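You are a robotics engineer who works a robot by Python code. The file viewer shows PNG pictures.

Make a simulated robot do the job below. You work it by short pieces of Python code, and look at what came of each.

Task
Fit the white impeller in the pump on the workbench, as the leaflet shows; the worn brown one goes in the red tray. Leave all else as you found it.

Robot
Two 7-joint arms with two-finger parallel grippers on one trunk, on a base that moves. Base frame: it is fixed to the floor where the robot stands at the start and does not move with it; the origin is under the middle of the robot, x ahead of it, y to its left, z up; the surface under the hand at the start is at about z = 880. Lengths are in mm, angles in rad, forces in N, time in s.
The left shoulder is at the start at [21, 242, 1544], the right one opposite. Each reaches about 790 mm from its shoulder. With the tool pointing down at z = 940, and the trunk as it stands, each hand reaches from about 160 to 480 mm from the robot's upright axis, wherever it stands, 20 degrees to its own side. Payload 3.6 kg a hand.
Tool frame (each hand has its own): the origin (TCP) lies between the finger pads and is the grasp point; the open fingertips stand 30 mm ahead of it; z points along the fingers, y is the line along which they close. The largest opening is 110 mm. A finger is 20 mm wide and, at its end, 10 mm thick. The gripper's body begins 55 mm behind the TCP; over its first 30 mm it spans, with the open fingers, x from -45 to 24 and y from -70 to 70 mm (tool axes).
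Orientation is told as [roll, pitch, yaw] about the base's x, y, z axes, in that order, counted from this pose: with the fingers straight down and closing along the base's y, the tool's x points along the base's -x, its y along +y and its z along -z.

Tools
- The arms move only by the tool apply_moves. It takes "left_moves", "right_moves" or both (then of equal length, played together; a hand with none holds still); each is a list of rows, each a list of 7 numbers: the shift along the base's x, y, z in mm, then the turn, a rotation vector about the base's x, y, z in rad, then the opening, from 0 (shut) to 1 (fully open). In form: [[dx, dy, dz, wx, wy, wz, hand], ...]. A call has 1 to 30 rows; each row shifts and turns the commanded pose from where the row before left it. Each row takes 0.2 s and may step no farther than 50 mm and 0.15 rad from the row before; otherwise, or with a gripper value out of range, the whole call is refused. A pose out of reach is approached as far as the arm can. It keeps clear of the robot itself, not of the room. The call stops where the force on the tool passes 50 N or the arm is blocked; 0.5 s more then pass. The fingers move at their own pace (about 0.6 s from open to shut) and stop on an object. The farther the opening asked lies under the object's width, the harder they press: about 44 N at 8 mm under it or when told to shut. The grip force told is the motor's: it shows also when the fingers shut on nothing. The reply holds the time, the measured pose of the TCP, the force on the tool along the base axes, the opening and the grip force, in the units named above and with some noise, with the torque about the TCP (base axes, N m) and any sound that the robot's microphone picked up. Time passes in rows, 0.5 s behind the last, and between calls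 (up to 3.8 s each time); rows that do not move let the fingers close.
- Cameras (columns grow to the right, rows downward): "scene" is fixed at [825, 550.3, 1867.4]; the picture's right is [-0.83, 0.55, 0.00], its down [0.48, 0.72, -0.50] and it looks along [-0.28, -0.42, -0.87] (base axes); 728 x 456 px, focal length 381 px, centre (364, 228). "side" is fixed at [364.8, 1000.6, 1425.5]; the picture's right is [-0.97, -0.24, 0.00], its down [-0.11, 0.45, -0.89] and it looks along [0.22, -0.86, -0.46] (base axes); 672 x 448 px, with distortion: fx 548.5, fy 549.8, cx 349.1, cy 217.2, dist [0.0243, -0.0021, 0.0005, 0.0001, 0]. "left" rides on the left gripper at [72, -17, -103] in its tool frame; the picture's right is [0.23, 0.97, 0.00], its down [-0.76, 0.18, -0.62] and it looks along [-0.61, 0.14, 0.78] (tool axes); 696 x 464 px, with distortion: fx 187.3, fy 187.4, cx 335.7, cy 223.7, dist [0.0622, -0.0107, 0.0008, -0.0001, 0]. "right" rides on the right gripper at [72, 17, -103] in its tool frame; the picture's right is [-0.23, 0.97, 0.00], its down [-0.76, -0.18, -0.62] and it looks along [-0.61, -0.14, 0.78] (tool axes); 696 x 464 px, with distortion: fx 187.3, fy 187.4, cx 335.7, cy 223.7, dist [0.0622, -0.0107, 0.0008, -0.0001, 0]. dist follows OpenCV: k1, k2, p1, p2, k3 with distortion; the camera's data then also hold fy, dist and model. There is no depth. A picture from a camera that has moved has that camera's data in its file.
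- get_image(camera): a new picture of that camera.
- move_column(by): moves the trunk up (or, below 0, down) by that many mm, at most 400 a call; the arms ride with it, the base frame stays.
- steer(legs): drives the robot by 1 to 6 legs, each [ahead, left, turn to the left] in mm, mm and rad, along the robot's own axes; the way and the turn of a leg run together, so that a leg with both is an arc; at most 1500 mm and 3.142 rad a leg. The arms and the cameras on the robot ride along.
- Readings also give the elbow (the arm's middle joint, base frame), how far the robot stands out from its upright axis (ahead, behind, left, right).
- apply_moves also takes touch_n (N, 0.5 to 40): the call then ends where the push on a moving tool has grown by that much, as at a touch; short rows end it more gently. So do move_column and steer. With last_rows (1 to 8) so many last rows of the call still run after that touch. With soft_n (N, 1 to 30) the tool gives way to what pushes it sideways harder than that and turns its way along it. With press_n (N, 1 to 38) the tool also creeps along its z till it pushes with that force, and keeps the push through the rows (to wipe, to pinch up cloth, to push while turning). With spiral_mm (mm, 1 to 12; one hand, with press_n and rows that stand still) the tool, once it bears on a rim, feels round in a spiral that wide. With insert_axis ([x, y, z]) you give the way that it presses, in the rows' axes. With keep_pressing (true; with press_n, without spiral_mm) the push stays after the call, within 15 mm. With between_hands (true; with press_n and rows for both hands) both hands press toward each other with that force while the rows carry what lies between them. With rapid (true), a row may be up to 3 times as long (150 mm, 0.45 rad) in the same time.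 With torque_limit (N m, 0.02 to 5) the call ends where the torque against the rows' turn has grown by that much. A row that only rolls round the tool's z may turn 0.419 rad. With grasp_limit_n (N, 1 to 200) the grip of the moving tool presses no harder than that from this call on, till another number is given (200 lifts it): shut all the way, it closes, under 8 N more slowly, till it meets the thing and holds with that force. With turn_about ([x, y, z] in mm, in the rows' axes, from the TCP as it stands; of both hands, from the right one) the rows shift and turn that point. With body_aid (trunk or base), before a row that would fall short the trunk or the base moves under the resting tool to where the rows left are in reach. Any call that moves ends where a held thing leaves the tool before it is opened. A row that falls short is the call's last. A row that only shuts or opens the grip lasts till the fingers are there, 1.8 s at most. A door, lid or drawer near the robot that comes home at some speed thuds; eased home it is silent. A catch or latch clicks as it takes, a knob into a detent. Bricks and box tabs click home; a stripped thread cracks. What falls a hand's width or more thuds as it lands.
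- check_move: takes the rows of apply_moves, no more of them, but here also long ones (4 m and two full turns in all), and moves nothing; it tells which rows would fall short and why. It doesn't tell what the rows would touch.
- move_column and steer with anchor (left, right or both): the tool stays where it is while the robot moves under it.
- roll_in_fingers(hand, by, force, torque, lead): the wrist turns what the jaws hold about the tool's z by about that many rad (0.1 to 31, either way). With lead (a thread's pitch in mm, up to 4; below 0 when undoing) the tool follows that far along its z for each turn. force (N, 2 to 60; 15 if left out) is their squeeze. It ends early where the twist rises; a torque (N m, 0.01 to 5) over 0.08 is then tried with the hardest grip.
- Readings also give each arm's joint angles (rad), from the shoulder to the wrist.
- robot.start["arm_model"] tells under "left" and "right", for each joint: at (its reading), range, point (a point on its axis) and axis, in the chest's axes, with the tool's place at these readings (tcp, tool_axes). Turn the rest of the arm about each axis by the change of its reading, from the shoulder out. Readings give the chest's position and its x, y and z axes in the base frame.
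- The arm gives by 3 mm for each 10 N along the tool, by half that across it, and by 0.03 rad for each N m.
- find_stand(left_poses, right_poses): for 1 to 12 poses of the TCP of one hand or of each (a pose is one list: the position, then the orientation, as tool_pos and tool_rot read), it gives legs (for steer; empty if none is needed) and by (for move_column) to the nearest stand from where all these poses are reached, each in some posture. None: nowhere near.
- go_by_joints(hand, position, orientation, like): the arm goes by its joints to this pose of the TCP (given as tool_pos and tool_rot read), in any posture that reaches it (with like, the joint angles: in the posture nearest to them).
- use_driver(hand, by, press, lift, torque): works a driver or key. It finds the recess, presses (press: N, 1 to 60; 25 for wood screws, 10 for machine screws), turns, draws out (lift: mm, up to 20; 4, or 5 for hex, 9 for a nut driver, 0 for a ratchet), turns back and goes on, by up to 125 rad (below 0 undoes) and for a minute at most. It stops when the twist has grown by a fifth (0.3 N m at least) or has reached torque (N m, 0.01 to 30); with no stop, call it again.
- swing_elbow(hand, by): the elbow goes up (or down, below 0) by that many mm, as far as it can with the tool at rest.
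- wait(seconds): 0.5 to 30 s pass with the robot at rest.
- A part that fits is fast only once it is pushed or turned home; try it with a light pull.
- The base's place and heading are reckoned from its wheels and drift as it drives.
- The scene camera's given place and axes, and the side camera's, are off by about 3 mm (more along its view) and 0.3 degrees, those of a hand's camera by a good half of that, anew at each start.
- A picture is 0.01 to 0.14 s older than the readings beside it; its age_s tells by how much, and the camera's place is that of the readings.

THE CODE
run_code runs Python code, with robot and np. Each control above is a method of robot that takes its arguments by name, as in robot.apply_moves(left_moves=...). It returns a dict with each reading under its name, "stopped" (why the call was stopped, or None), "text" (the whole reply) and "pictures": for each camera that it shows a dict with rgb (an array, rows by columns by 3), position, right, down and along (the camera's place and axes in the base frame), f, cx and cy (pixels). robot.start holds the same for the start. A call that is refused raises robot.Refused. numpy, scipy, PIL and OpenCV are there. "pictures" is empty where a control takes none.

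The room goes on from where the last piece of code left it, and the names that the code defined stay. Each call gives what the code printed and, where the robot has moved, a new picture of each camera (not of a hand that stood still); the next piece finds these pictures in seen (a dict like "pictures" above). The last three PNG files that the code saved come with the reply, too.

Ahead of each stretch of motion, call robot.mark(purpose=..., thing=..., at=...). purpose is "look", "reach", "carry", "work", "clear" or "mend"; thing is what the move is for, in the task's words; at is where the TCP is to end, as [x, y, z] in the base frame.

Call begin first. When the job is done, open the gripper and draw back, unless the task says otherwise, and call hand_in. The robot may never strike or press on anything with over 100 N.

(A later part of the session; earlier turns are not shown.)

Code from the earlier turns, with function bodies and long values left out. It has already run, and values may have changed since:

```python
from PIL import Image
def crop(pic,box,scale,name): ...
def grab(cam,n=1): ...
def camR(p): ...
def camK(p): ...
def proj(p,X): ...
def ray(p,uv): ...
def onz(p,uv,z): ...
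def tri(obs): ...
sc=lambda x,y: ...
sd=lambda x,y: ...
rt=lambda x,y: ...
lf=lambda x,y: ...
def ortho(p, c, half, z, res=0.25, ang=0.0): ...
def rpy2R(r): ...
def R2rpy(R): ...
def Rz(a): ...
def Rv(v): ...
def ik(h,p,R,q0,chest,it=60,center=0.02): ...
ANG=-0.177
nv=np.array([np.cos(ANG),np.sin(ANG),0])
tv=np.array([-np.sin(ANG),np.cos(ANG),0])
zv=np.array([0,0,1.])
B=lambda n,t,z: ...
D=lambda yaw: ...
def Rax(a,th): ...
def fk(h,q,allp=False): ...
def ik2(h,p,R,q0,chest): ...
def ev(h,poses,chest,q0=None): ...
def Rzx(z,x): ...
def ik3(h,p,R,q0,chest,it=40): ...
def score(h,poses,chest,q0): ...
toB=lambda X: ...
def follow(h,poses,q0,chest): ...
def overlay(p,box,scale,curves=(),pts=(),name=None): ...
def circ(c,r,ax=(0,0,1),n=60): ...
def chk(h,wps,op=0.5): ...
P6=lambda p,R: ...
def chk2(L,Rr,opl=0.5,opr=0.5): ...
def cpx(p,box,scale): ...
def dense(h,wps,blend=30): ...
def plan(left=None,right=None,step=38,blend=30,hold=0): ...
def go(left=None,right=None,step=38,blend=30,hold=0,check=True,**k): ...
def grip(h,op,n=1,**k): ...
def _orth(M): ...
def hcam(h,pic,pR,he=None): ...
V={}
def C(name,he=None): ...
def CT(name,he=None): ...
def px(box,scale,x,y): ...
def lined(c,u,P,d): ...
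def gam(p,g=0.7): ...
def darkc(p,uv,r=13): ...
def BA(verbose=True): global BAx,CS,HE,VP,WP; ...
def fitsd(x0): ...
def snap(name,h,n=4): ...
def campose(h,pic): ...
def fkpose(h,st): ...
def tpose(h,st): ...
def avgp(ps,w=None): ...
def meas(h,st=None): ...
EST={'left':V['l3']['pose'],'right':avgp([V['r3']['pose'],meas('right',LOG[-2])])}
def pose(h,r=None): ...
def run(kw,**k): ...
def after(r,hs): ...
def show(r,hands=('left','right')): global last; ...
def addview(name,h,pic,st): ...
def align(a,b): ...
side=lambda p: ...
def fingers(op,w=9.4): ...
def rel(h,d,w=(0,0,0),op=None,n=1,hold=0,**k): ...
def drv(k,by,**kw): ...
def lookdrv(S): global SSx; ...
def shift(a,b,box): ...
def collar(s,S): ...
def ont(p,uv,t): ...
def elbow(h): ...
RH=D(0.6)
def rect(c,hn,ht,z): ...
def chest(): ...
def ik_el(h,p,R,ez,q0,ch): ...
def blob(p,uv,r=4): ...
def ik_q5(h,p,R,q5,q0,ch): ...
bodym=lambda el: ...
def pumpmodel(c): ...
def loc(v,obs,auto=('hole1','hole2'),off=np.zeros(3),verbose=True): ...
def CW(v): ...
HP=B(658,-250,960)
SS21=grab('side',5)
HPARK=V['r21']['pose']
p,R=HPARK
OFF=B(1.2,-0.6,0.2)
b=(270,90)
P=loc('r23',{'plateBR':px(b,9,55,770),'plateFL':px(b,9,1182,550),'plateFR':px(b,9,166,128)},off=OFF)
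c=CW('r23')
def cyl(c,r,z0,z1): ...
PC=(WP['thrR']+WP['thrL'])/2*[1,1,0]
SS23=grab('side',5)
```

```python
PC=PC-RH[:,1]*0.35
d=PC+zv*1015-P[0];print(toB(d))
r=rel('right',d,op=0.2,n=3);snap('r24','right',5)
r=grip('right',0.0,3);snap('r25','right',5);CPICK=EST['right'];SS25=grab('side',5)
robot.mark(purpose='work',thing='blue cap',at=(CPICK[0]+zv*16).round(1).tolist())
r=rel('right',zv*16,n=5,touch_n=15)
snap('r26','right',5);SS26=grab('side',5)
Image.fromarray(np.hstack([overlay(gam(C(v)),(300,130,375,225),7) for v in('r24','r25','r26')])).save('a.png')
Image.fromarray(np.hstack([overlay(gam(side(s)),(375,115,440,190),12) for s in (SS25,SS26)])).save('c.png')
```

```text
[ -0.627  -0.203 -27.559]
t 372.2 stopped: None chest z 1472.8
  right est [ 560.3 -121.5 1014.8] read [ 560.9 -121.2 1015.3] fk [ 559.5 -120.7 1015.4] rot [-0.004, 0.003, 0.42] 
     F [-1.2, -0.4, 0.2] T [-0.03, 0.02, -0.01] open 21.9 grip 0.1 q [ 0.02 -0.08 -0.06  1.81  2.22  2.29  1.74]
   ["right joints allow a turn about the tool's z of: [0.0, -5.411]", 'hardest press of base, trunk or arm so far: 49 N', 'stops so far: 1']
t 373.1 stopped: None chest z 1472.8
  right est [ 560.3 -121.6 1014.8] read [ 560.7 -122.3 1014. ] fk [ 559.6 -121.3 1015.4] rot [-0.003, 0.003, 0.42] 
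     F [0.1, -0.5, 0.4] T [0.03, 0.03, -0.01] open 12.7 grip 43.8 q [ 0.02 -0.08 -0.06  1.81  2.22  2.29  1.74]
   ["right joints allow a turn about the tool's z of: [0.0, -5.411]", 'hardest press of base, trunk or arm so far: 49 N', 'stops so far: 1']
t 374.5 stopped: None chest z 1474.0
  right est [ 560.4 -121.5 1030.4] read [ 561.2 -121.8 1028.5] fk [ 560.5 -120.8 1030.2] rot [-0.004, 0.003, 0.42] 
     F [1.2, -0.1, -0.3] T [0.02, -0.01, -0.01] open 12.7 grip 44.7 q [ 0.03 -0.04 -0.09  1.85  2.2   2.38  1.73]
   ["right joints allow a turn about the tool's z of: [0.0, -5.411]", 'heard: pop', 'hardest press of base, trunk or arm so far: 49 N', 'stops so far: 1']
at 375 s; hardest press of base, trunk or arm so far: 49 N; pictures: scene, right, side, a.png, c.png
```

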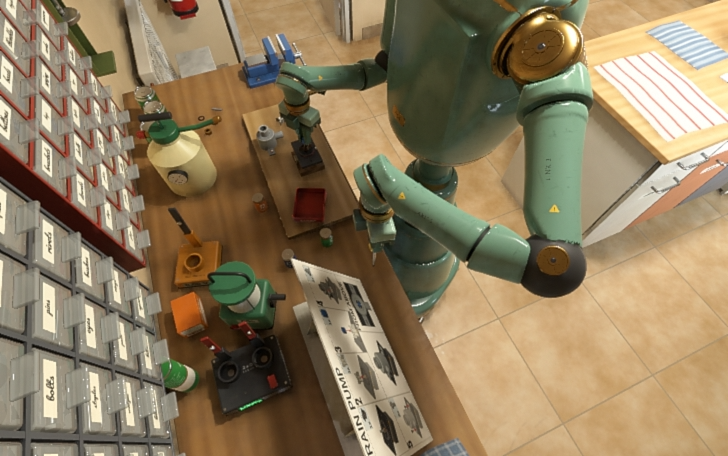

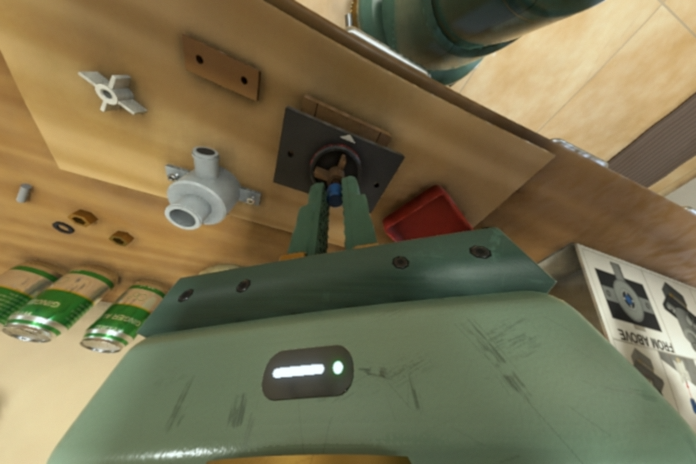

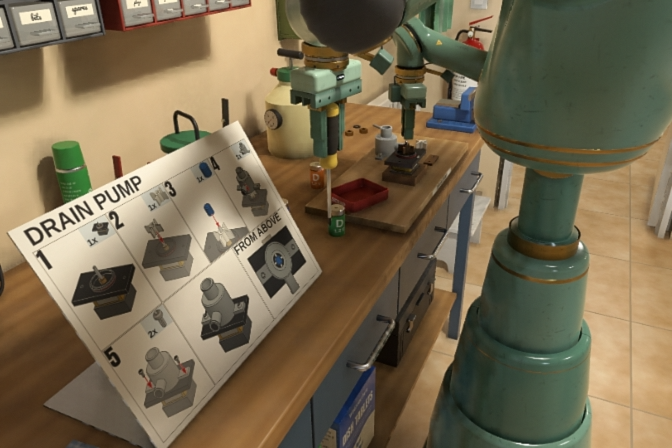

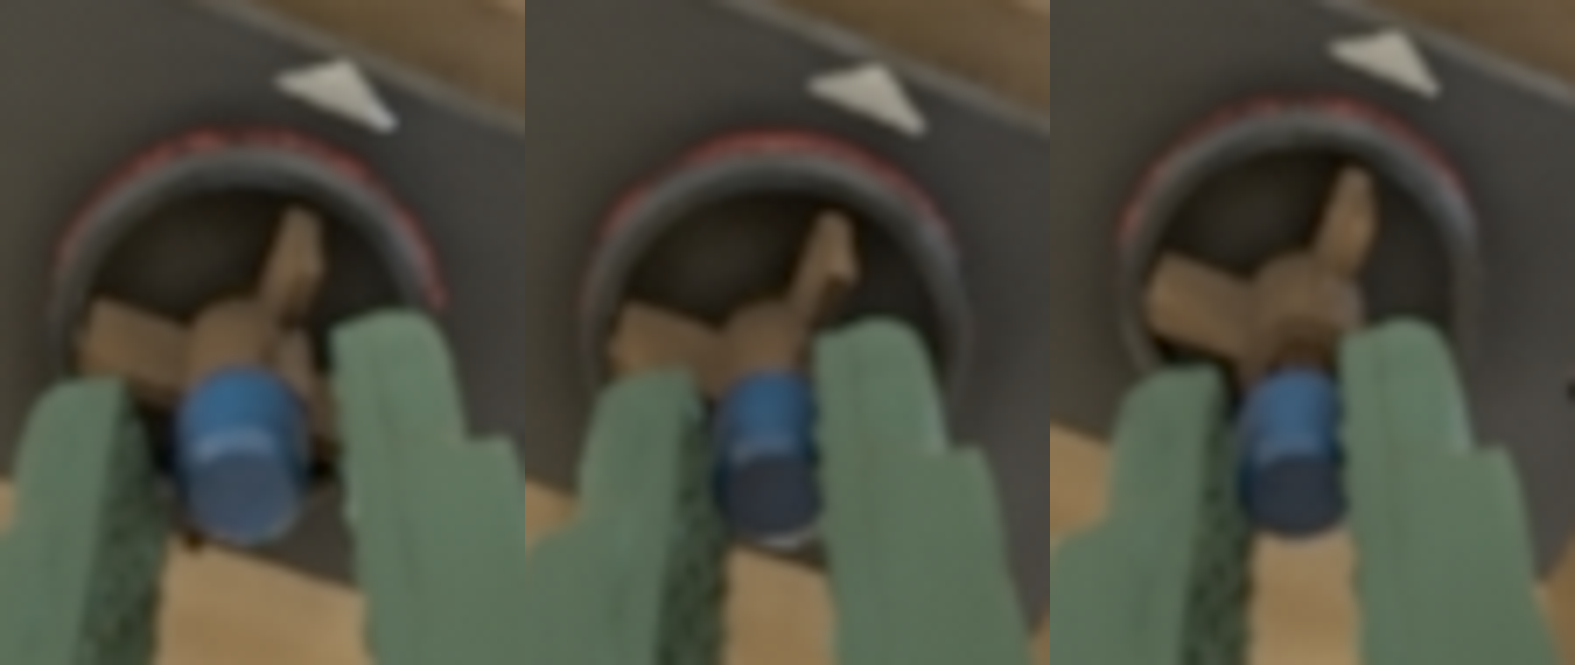

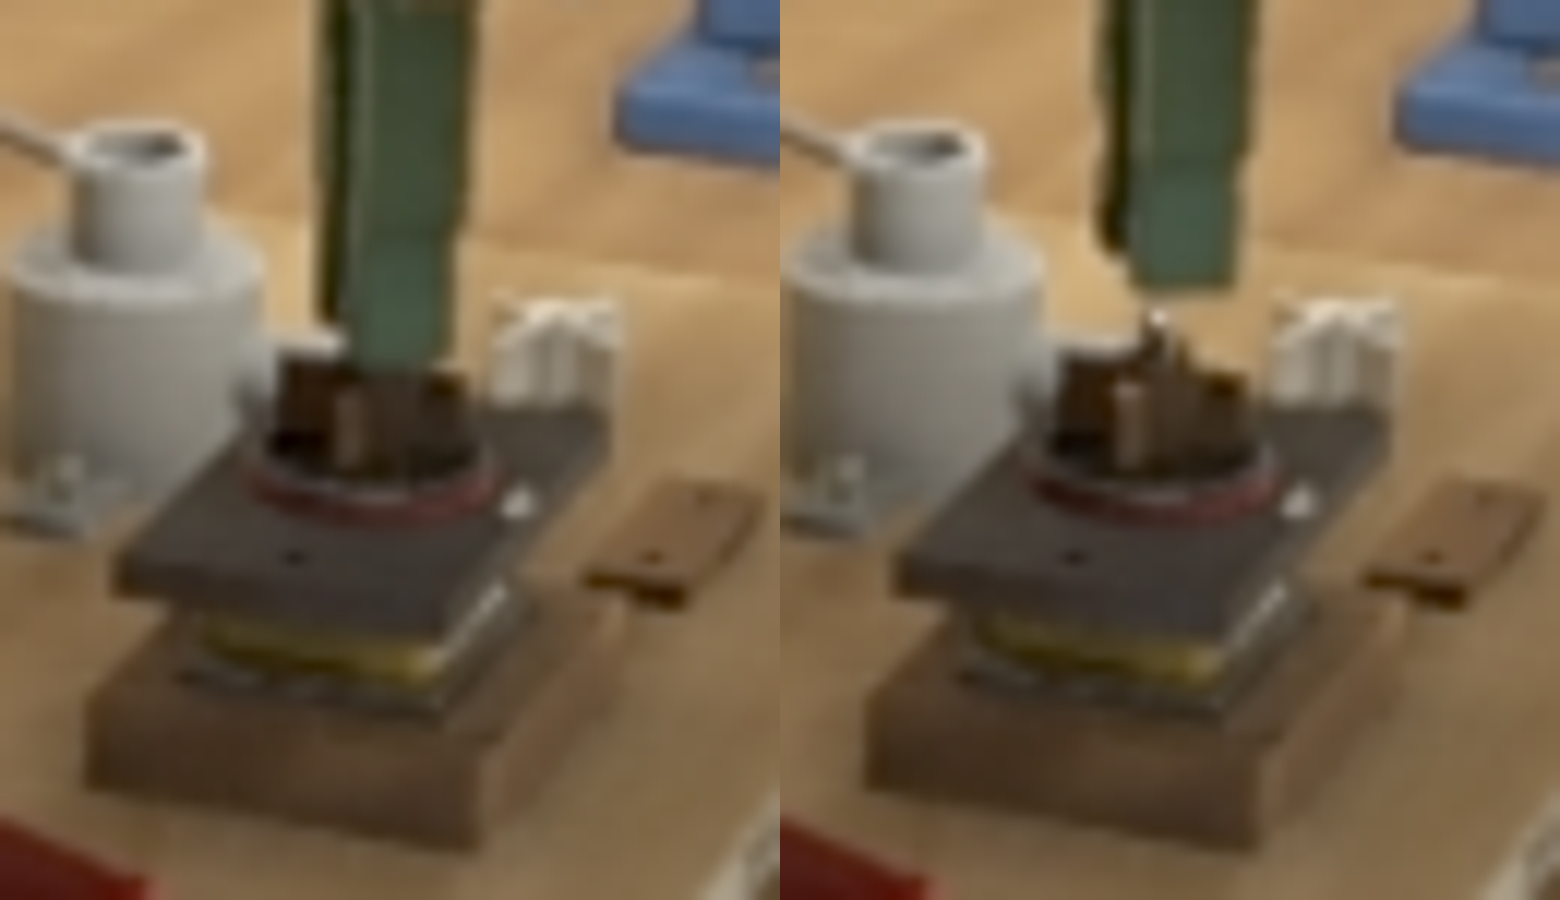

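```python
p,R=EST['right'];CP=B(655,-122,933.5)
robot.mark(purpose='carry',thing='blue cap',at=CP.round(1).tolist())
r=go(right=[(p+zv*12,R),(CP+B(-8,0,100),R),(CP+zv*5,R)],step=28,blend=12)
r=rel('right',-zv*8,n=5,touch_n=2.5)
snap('r27','right',5);CPARK=V['r27']['pose']
crop(gam(C('r27')),(200,0,480,240),5,'a.png')
```

```text
t 376.9 stopped: None chest z 1474.3
  right est [ 655.2 -121.6  938.7] read [ 655.5 -121.7  938.6] fk [ 655.2 -121.1  939.1] rot [0.003, -0.002, 0.422] 
     F [-0.2, 0.1, 0.5] T [0.02, 0.0, 0.02] open 12.7 grip 43.7 q [ 0.35 -0.16  0.13  1.13  2.42  1.74  1.96]
   ["right joints allow a turn about the tool's z of: [0.0, -5.236]", 'hardest press of base, trunk or arm so far: 49 N', 'stops so far: 1']
t 378.5 stopped: stopped in row 5 (right hand): the force on the tool changed by as much as was asked; the commanded pose now lies on the row's line, as far along as the tool got chest z 1474.3
  right est [ 654.1 -121.8  933.6] read [ 653.7 -122.2  933.3] fk [ 654.6 -121.5  934. ] rot [0.0, -0.002, 0.425] 
     F [-0.3, -0.6, 1.1] T [-0.03, 0.02, 0.0] open 12.7 grip 43.8 q [ 0.35 -0.16  0.14  1.1   2.42  1.72  1.97]
   ["right joints allow a turn about the tool's z of: [0.0, -5.236]", 'hardest press of base, trunk or arm so far: 49 N', 'stops so far: 1', "stopped in row 5 (right hand): the force on the tool changed by as much as was asked; the commanded pose now lies on the row's line, as far along as the tool got"]
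at 379 s; hardest press of base, trunk or arm so far: 49 N; pictures: scene, right, side, a.png
```

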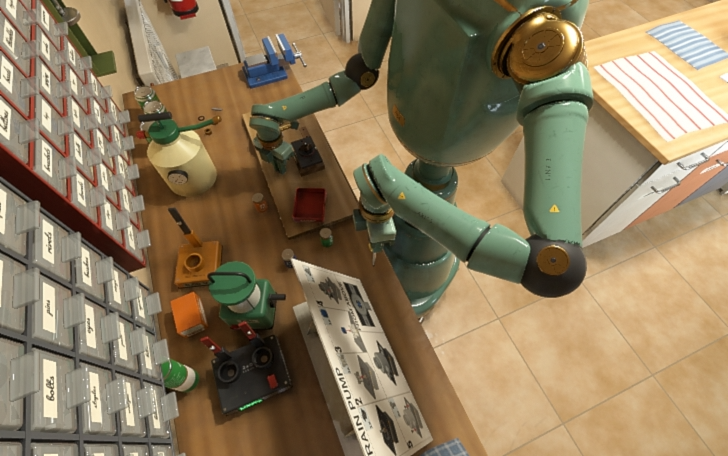

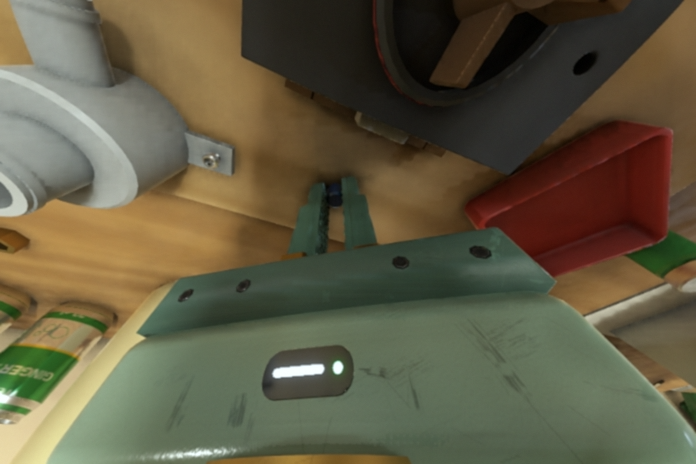

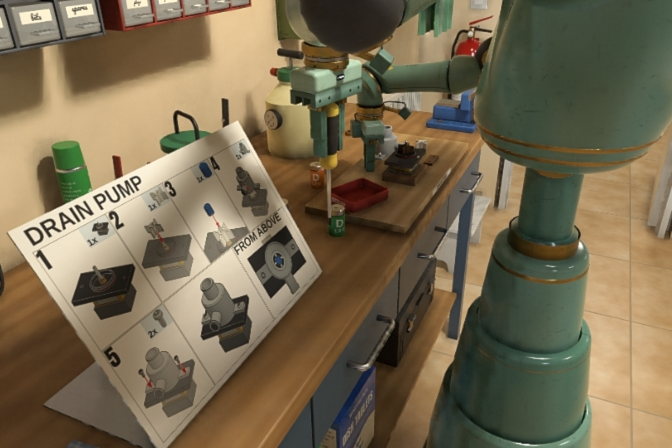

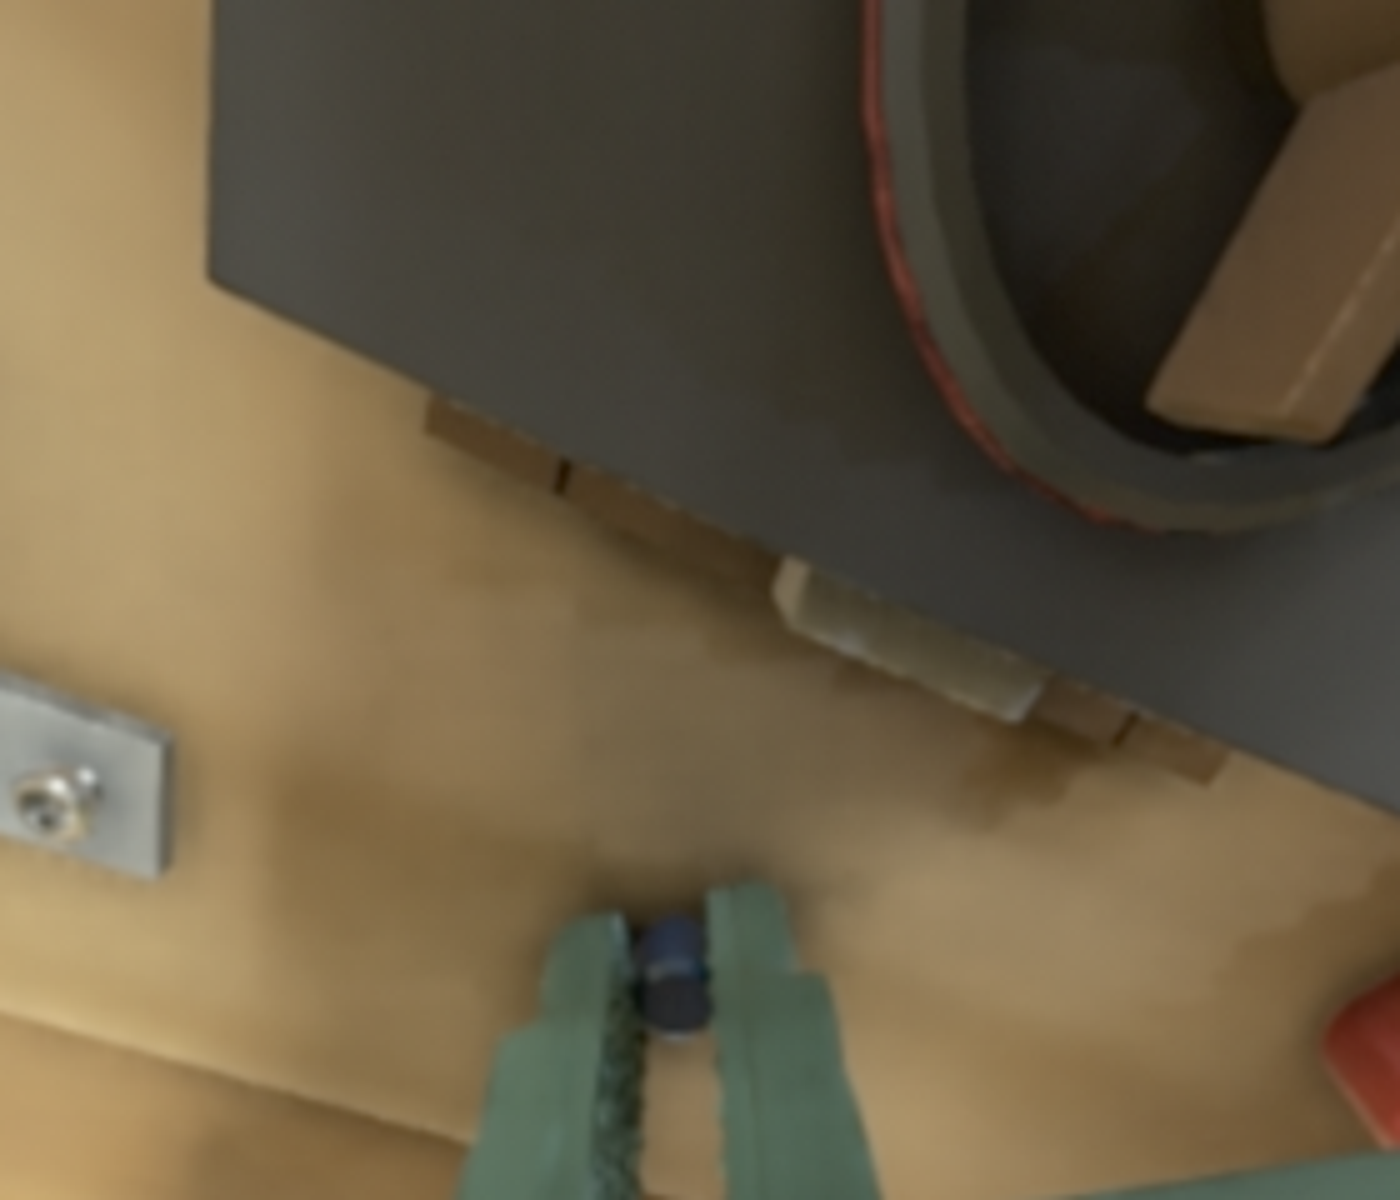

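```python
Image.fromarray(np.hstack([ortho(gam(CW('r23'),0.55),PC,30,z,0.1,ANG) for z in (964,981)])).save('a.png')
TRAY=B(613,44,0)
for yaw in (0.0,0.785):
  for Rt in (D(0.6),Rv(np.cross(-zv,(tv+nv)/1.414)*0.2)@D(0.6)):
    chk('right',[(CP+zv*105,RH),(PC+zv*1040,D(yaw)),(PC+zv*997,D(yaw)),(PC+zv*1045,D(yaw)),(TRAY+zv*1010,Rt),(TRAY+zv*938,Rt)],0.35)
```

```text
right every row is in reach
right every row is in reach
right every row is in reach
right every row is in reach
at 379 s; hardest press of base, trunk or arm so far: 49 N; pictures: scene, side, a.png
```

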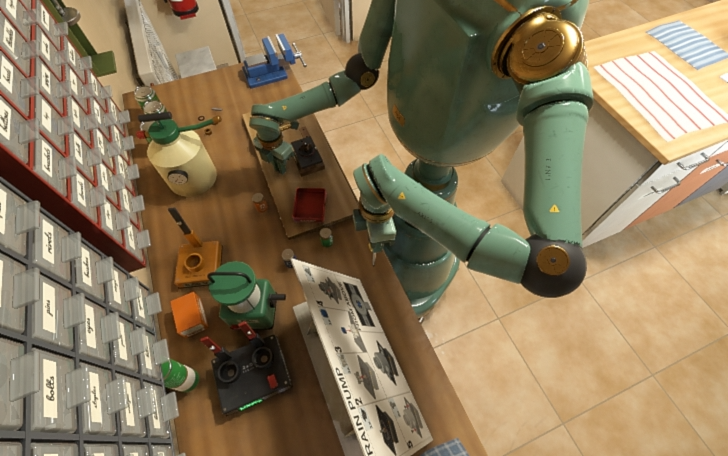

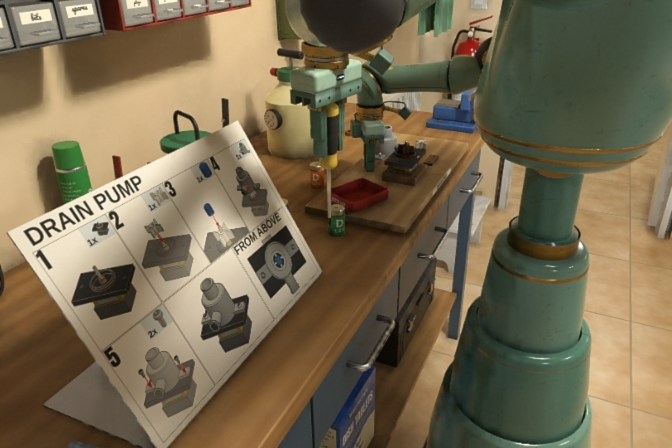

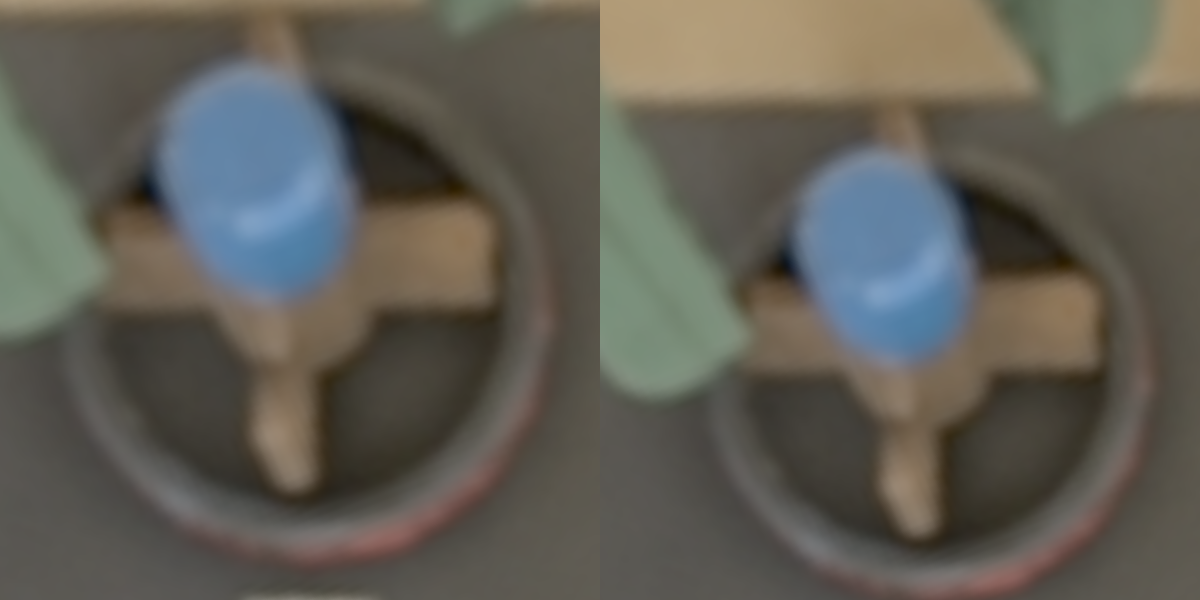

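```python
EST['right']=CPARK;p,R=CPARK
robot.mark(purpose='clear',thing='blue cap',at=(p+zv*90).round(1).tolist())
r=grip('right',0.22);snap('r28','right')
robot.mark(purpose='reach',thing='worn brown impeller',at=(PC+zv*997).round(1).tolist())
RB_=D(0.0)
r=go(right=[(p+zv*100,R,0.25),(PC-OFF+zv*1048,RB_,0.45),(PC-OFF+zv*1028,RB_,0.45)],step=30,blend=14)
snap('r29','right',6)
crop(gam(C('r29'),0.55),(270,100,410,220),9,'a.png');print(elbow('right'))
```

```text
t 379.1 stopped: None chest z 1474.3
  right est [ 654.3 -122.3  933.6] read [ 655.1 -123.3  933.6] fk [ 654.6 -121.8  933.8] rot [0.001, 0.0, 0.425] 
     F [0.0, 0.3, -0.9] T [-0.01, -0.04, 0.0] open 23.3 grip 0.1 q [ 0.35 -0.16  0.14  1.1   2.42  1.72  1.97]
   ["right joints allow a turn about the tool's z of: [0.0, -5.236]", 'hardest press of base, trunk or arm so far: 49 N', 'stops so far: 1']
t 383.1 stopped: None chest z 1474.4
  right est [ 560.5 -120.9 1027.9] read [ 560.6 -121.3 1027.8] fk [ 560.5 -120.1 1028. ] rot [-0.004, 0.001, -0.177] 
     F [0.2, -0.8, -0.1] T [-0.03, 0.04, -0.06] open 48.7 grip 0.1 q [ 0.02 -0.07 -0.06  1.84  2.18  2.37  2.3 ]
   ["right joints allow a turn about the tool's z of: [0.0, -5.934]", 'hardest press of base, trunk or arm so far: 49 N', 'stops so far: 1']
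[  56. -219. -311.]
at 383 s; hardest press of base, trunk or arm so far: 49 N; pictures: scene, right, side, a.png
```

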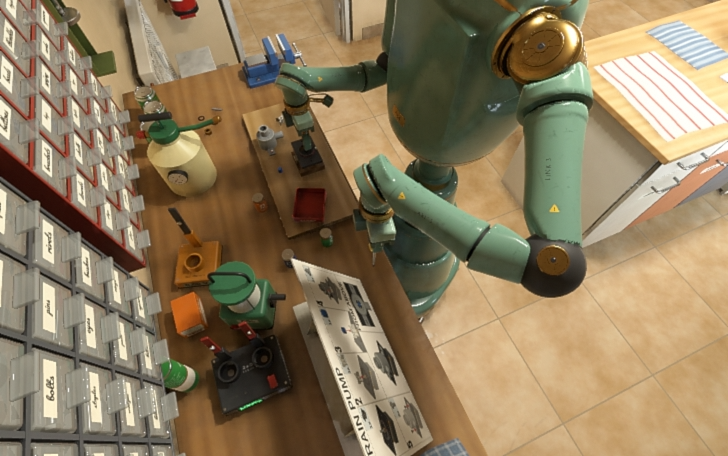

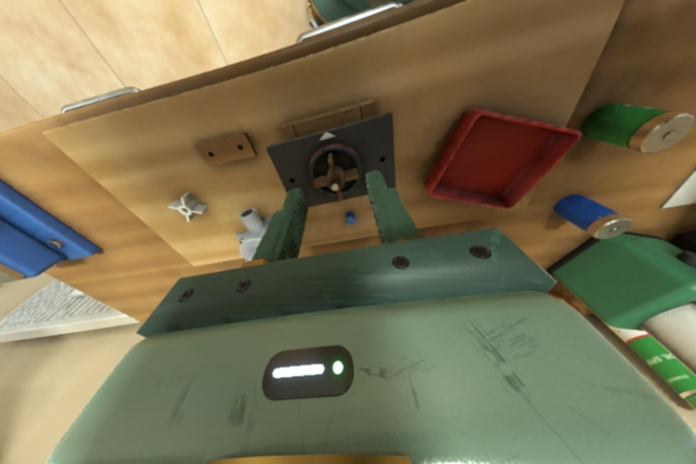

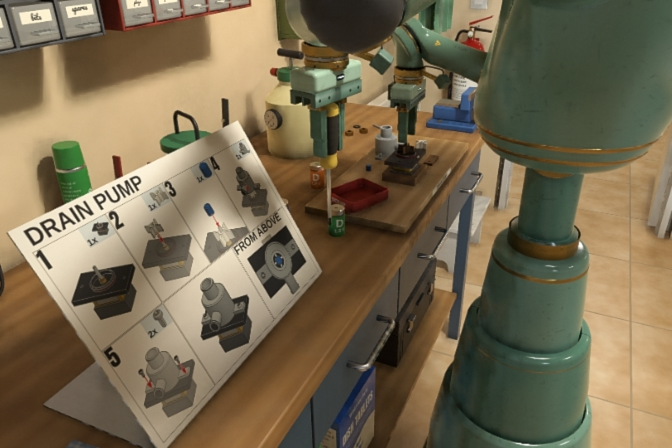

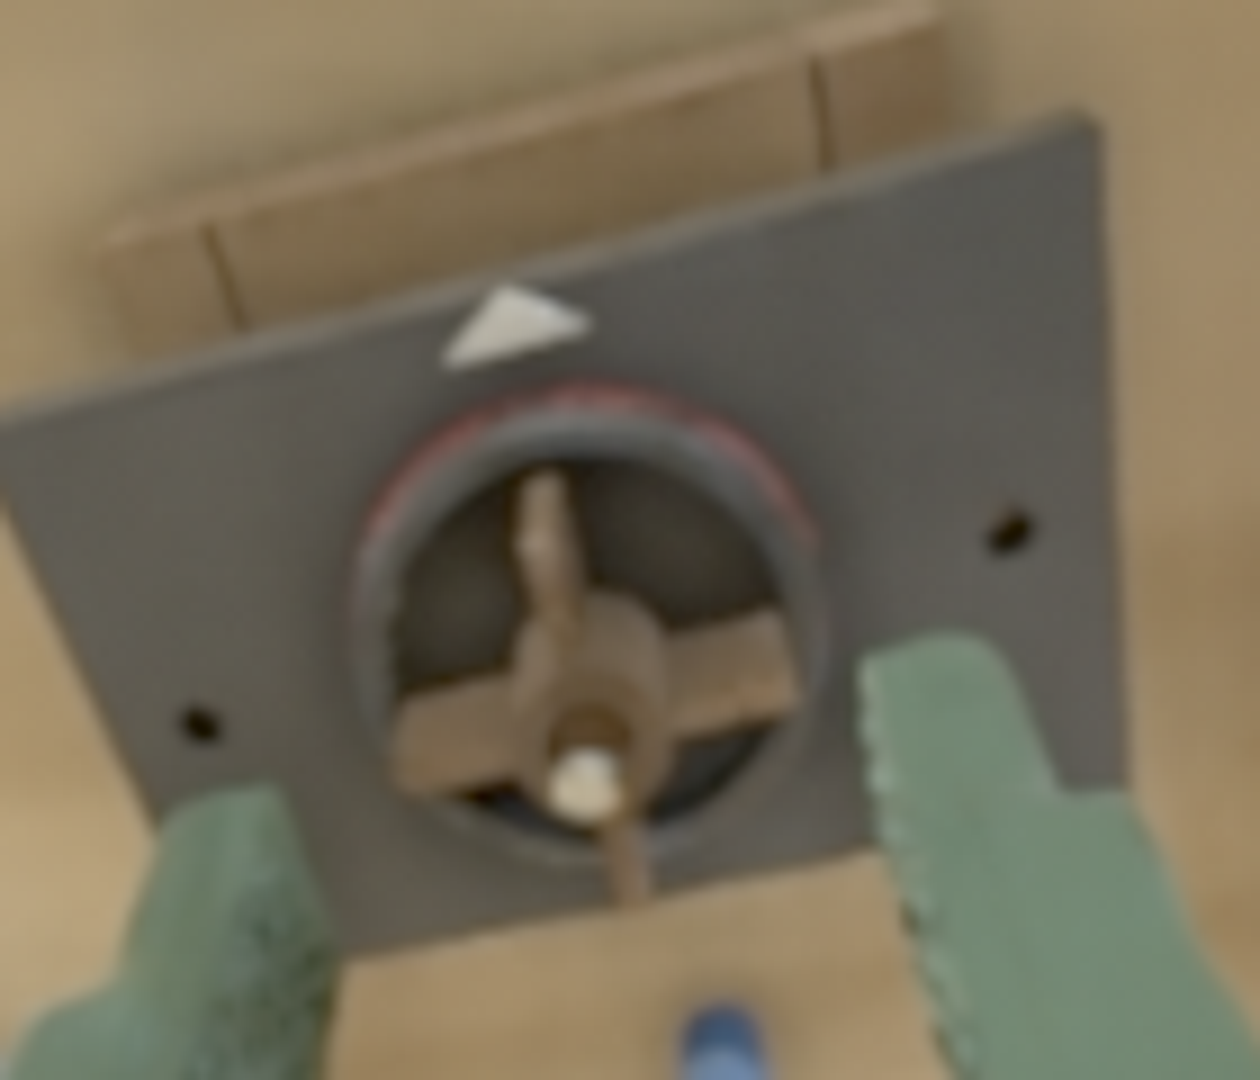

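```python
b=(270,100)
P=loc('r29',{'triR':px(b,9,438,368),'triL':px(b,9,597,324),'triT':px(b,9,505,281),'plateFL':px(b,9,1103,124)},auto=('hole1','hole2','thrR','thrL'),off=OFF)
ST_=px(b,9,585,783)
def onaxis(c,u,ax):
    v=ray(c,u);o=c['position'];s=((ax-o)[:2]@v[:2])/(v[:2]@v[:2]);return o+v*s
print('shaft top',toB(onaxis(CW('r29'),ST_,PC)),toB(PC))
d=PC+zv*997-P[0];print(toB(d))
r=rel('right',d,op=0.42,n=3);snap('r30','right',5)
r=grip('right',0.0,3,grasp_limit_n=25);snap('r31','right',5);BPICK=EST['right']
robot.mark(purpose='work',thing='worn brown impeller',at=(BPICK[0]+zv*36).round(1).tolist())
assert r['right_opening']>30
r=rel('right',zv*36,n=8,touch_n=15)
snap('r32','right',5);SS32=grab('side',5)
Image.fromarray(np.hstack([overlay(gam(C(v),0.6),(298,130,373,235),7) for v in('r30','r31','r32')])).save('a.png')
crop(gam(side(SS32)),(375,115,440,190),14,'c.png')
```

```text
r29 world [ 562.24 -121.85 1027.73] [-0.003  0.001 -0.181] offset [ 1.77 -0.83 -0.15] res [ 0.3 -0.4  0.2  0.1 -1.4  0.3  0.6  0.6 -0.   0.1 -0.1  0.1  0.  -1.1 -0.4 -0.3]
shaft top [ 561.622 -122.14   990.458] [ 561.628 -122.115    0.   ]
[ -0.61   -0.264 -30.729]
t 384.2 stopped: None chest z 1474.5
  right est [ 560.1 -121.   997.3] read [ 560.8 -120.7  997.4] fk [ 560.5 -120.2  998.2] rot [-0.004, 0.003, -0.177] 
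     F [0.5, 0.3, -1.0] T [0.0, 0.0, 0.02] open 45.7 grip 0.0 q [ 0.01 -0.08 -0.05  1.75  2.29  2.19  2.41]
   ["right joints allow a turn about the tool's z of: [0.0, -5.934]", 'hardest press of base, trunk or arm so far: 49 N', 'stops so far: 1']
t 385.3 stopped: None chest z 1474.5
  right est [ 560.3 -121.   997.4] read [ 561.1 -121.   997.3] fk [ 561.  -121.3  998.2] rot [-0.004, 0.003, -0.177] 
     F [-0.9, 0.0, 1.6] T [-0.01, 0.01, 0.0] open 38.2 grip 22.2 q [ 0.01 -0.08 -0.05  1.75  2.29  2.19  2.41]
   ["right joints allow a turn about the tool's z of: [0.0, -5.934]", 'hardest press of base, trunk or arm so far: 49 N', 'stops so far: 1']
t 387.5 stopped: None chest z 1474.4
  right est [ 560.7 -121.2 1033.3] read [ 562.1 -121.8 1032.6] fk [ 561.  -121.4 1033.8] rot [-0.004, 0.003, -0.177] 
     F [0.2, -0.4, 0.1] T [-0.01, 0.03, 0.02] open 38.2 grip 21.8 q [ 0.04 -0.   -0.12  1.86  2.22  2.41  2.34]
   ["right joints allow a turn about the tool's z of: [0.175, -5.934]", 'hardest press of base, trunk or arm so far: 49 N', 'stops so far: 1']
at 387 s; hardest press of base, trunk or arm so far: 49 N; pictures: scene, right, side, a.png, c.png
```

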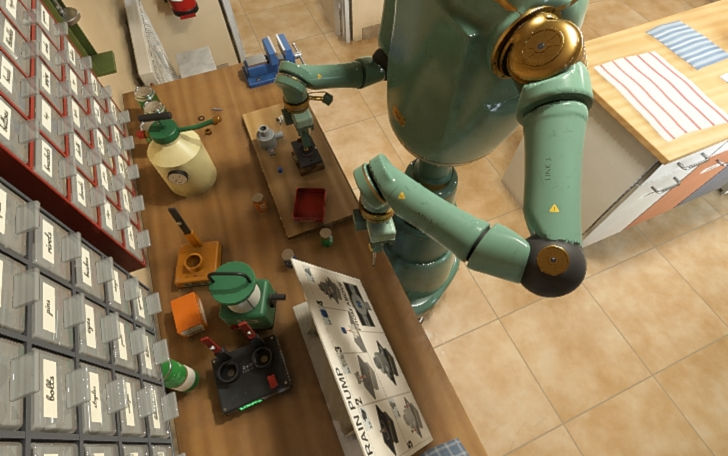

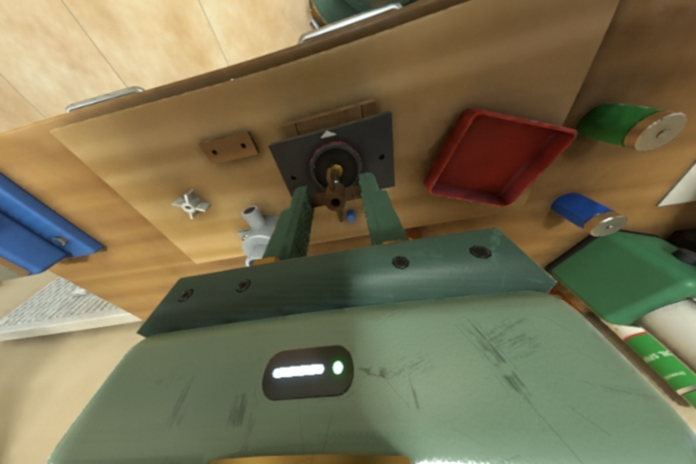

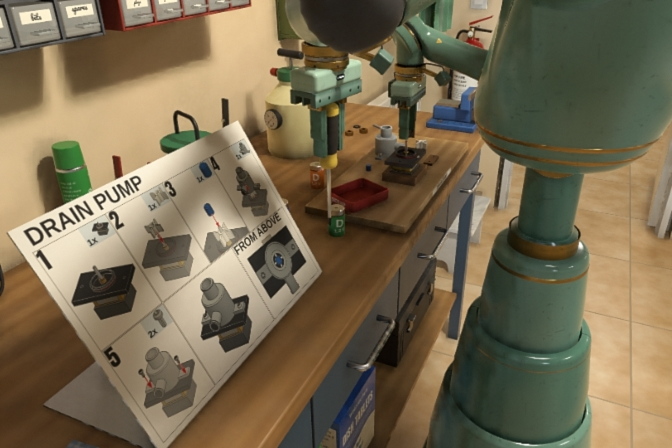

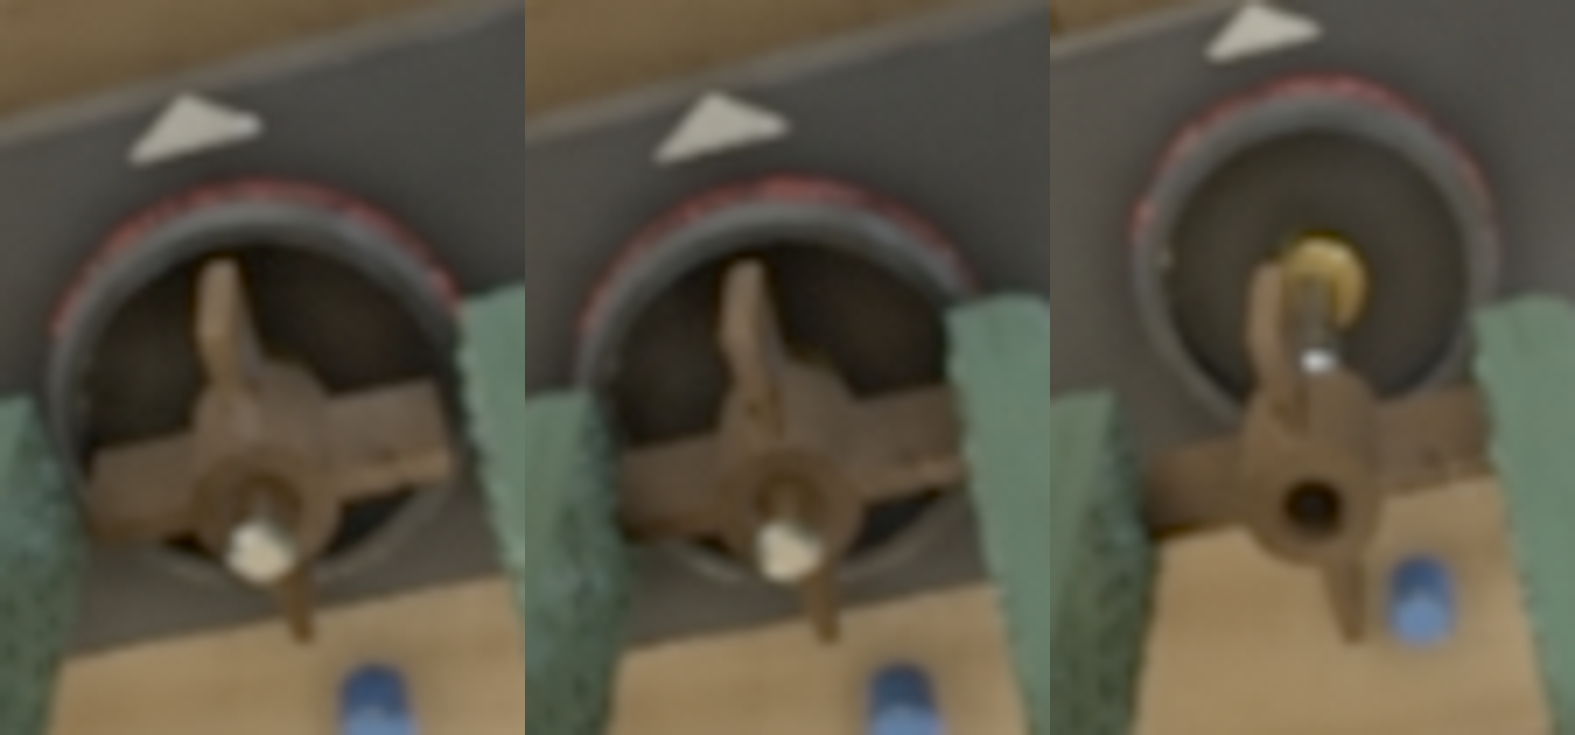

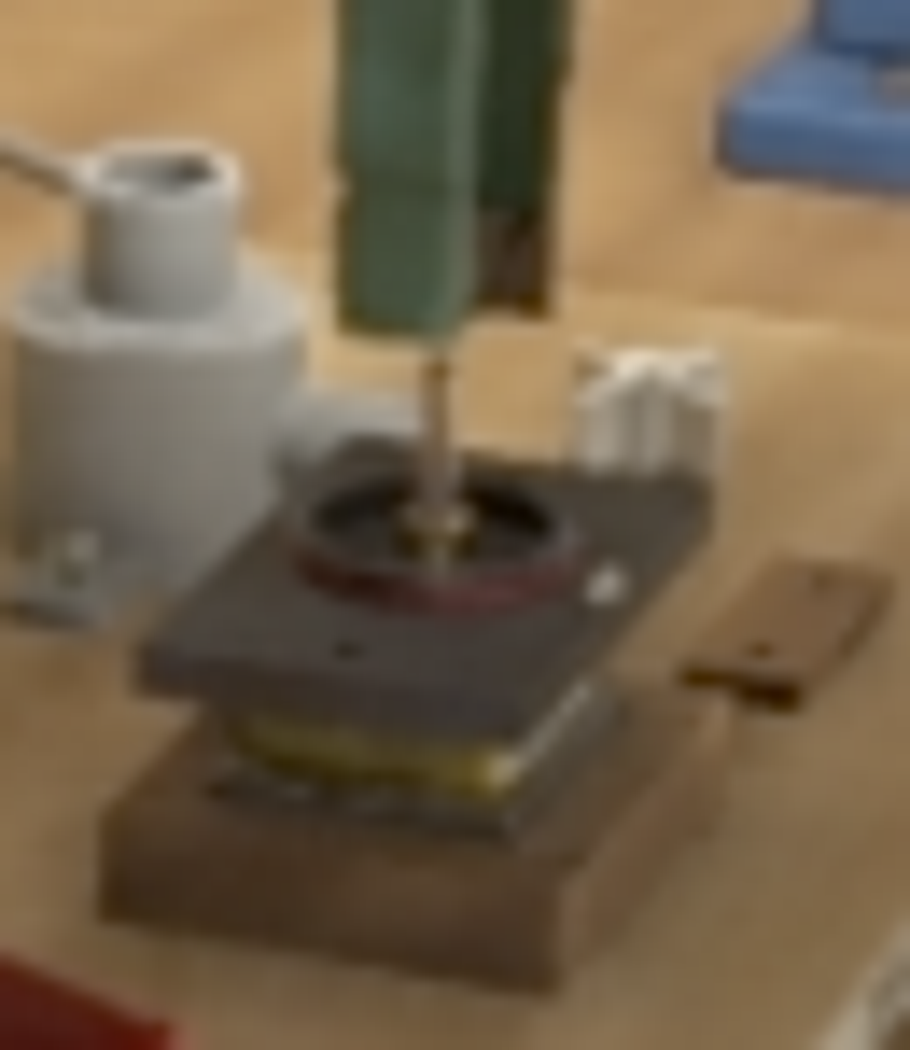

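```python
p,R=EST['right'];TRAY=B(611,42,0);Rt=D(0.1)
robot.mark(purpose='carry',thing='worn brown impeller',at=(TRAY+zv*936).round(1).tolist())
print(robot.check_move(**plan(right=[(TRAY+B(-6,-20,1015),Rt),(TRAY+zv*930,Rt)],step=30,blend=20))['text'])
r=go(right=[(TRAY+B(-6,-20,1015),Rt),(TRAY+zv*942,Rt)],step=30,blend=20);print(elbow('right'))
r=rel('right',-zv*10,n=5,touch_n=2.5);print(elbow('right'))
```

```text
right hand would fall short: row 9, 10 (row 9: the arm would meet the robot's body; short by 6.0 mm and 0.0 rad; another posture of the arm reaches the last pose; with body_aid the robot looks for a place from which the rows are in reach)
Traceback (most recent call last):
  File "code54", line 5, in <module>
    r=go(right=[(TRAY+B(-6,-20,1015),Rt),(TRAY+zv*942,Rt)],step=30,blend=20);print(elbow('right'))
  File "code15", line 40, in go
    if 'every row' not in c: raise RuntimeError(c)
                             ^^^^^^^^^^^^^^^^^^^^^
RuntimeError: right hand would fall short: row 10 (row 10: the arm would meet the robot's body; short by 7.0 mm and 0.0 rad; another posture of the arm reaches the last pose; with body_aid the robot looks for a place from which the rows are in reach)
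at 387 s; hardest press of base, trunk or arm so far: 49 N; pictures: scene, side
```

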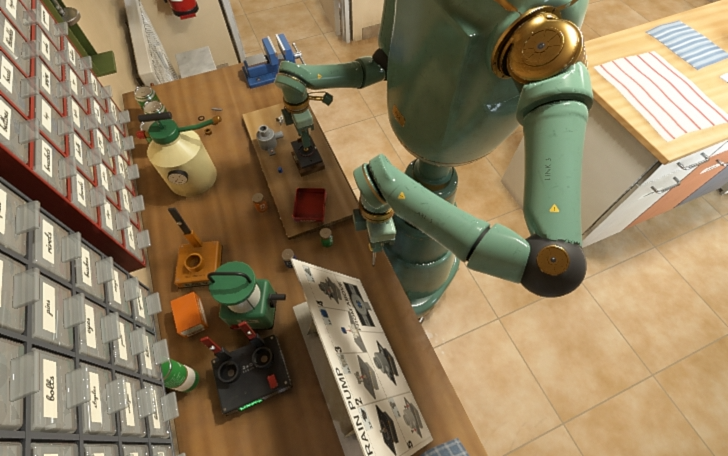

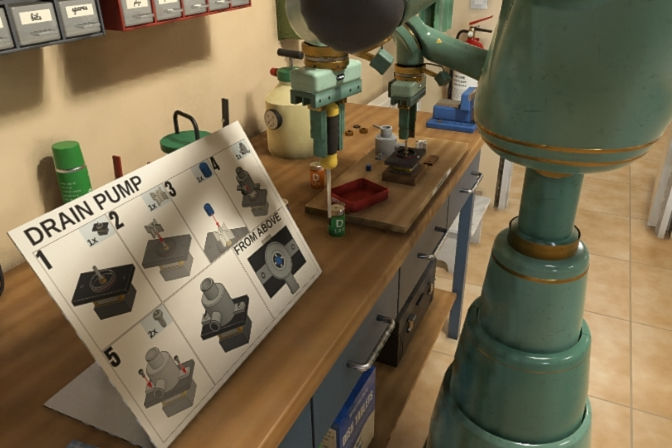

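```python
Image.fromarray(ortho(gam(CW('r29'),0.55),B(613,45,0),80,926,0.2,ANG)).save('a.png')
for yaw in (0.3,0.45,0.6):
  for sft in (0,12,18):
    T_=B(613-0.42*sft,45-0.91*sft,0)-OFF
    print(yaw,sft,robot.check_move(**plan(right=[(T_+B(-4,-15,1015),D(yaw)),(T_+zv*925,D(yaw))],step=30,blend=20))['text'][:120])
```

```text
0.3 0 every row is in reach
0.3 12 every row is in reach
0.3 18 every row is in reach
0.45 0 every row is in reach
0.45 12 every row is in reach
0.45 18 every row is in reach
0.6 0 every row is in reach
0.6 12 every row is in reach
0.6 18 every row is in reach
at 387 s; hardest press of base, trunk or arm so far: 49 N; pictures: scene, side, a.png
```

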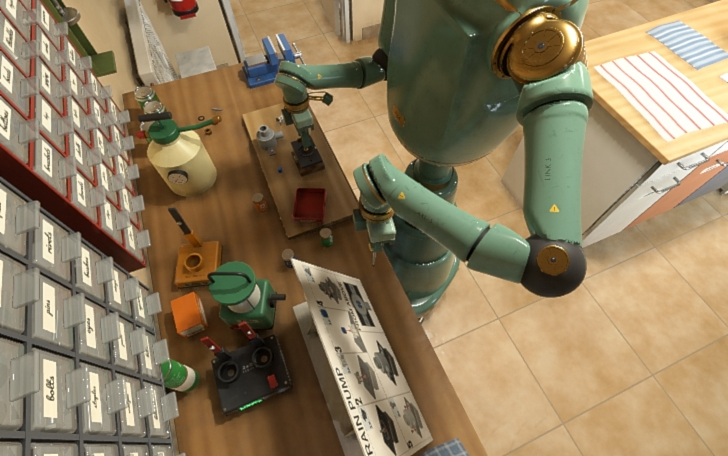

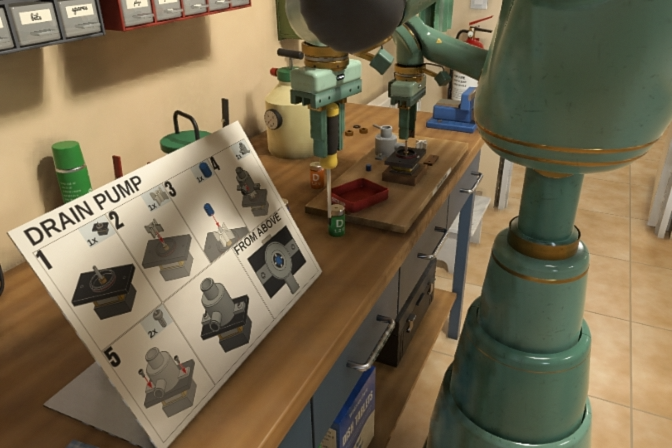

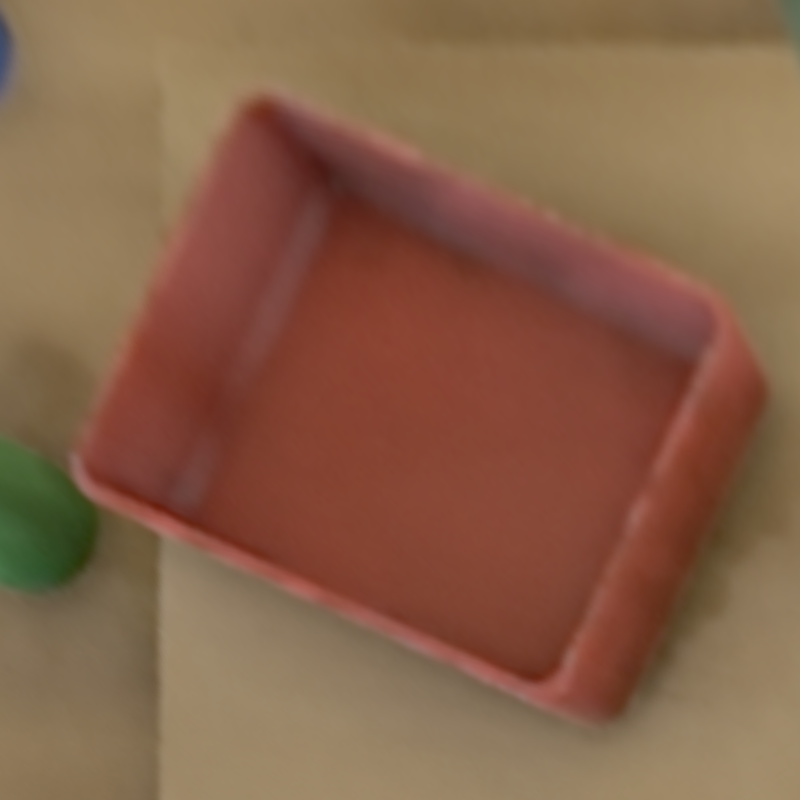

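```python
TRAY=B(613.5-0.42*12,45-0.91*12,0)-OFF;Rt=D(0.45)
robot.mark(purpose='carry',thing='worn brown impeller',at=(TRAY+zv*936).round(1).tolist())
r=go(right=[(TRAY+B(-4,-15,1015),Rt),(TRAY+zv*942,Rt)],step=30,blend=20);print(elbow('right'))
r=rel('right',-zv*10,n=5,touch_n=2.5);print(elbow('right'))
```

```text
t 389.9 stopped: None chest z 1474.0
  right est [606.4  34.6 941.1] read [607.1  34.2 941.4] fk [605.2  34.8 940.4] rot [0.002, -0.004, 0.273] 
     F [-0.1, 0.6, -0.2] T [0.01, 0.0, 0.01] open 38.2 grip 21.5 q [ 0.31 -0.12 -0.53  1.15  2.65  1.77  2.68]
   ["right joints allow a turn about the tool's z of: [0.0, -5.76]", 'hardest press of base, trunk or arm so far: 49 N', 'stops so far: 1']
[ 140. -191. -282.]
t 390.9 stopped: stopped in row 3 (right hand): the force on the tool changed by as much as was asked; the commanded pose now lies on the row's line, as far along as the tool got chest z 1474.0
  right est [606.4  33.4 938. ] read [606.7  33.8 937.9] fk [606.   33.  938.1] rot [0.002, -0.005, 0.273] 
     F [0.3, -0.3, 1.3] T [0.01, -0.02, 0.04] open 38.2 grip 21.8 q [ 0.31 -0.12 -0.52  1.14  2.65  1.76  2.68]
   ["right joints allow a turn about the tool's z of: [0.0, -5.76]", 'hardest press of base, trunk or arm so far: 49 N', 'stops so far: 1', "stopped in row 3 (right hand): the force on the tool changed by as much as was asked; the commanded pose now lies on the row's line, as far along as the tool got"]
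[ 137. -190. -284.]
at 391 s; hardest press of base, trunk or arm so far: 49 N; pictures: scene, right, side
```

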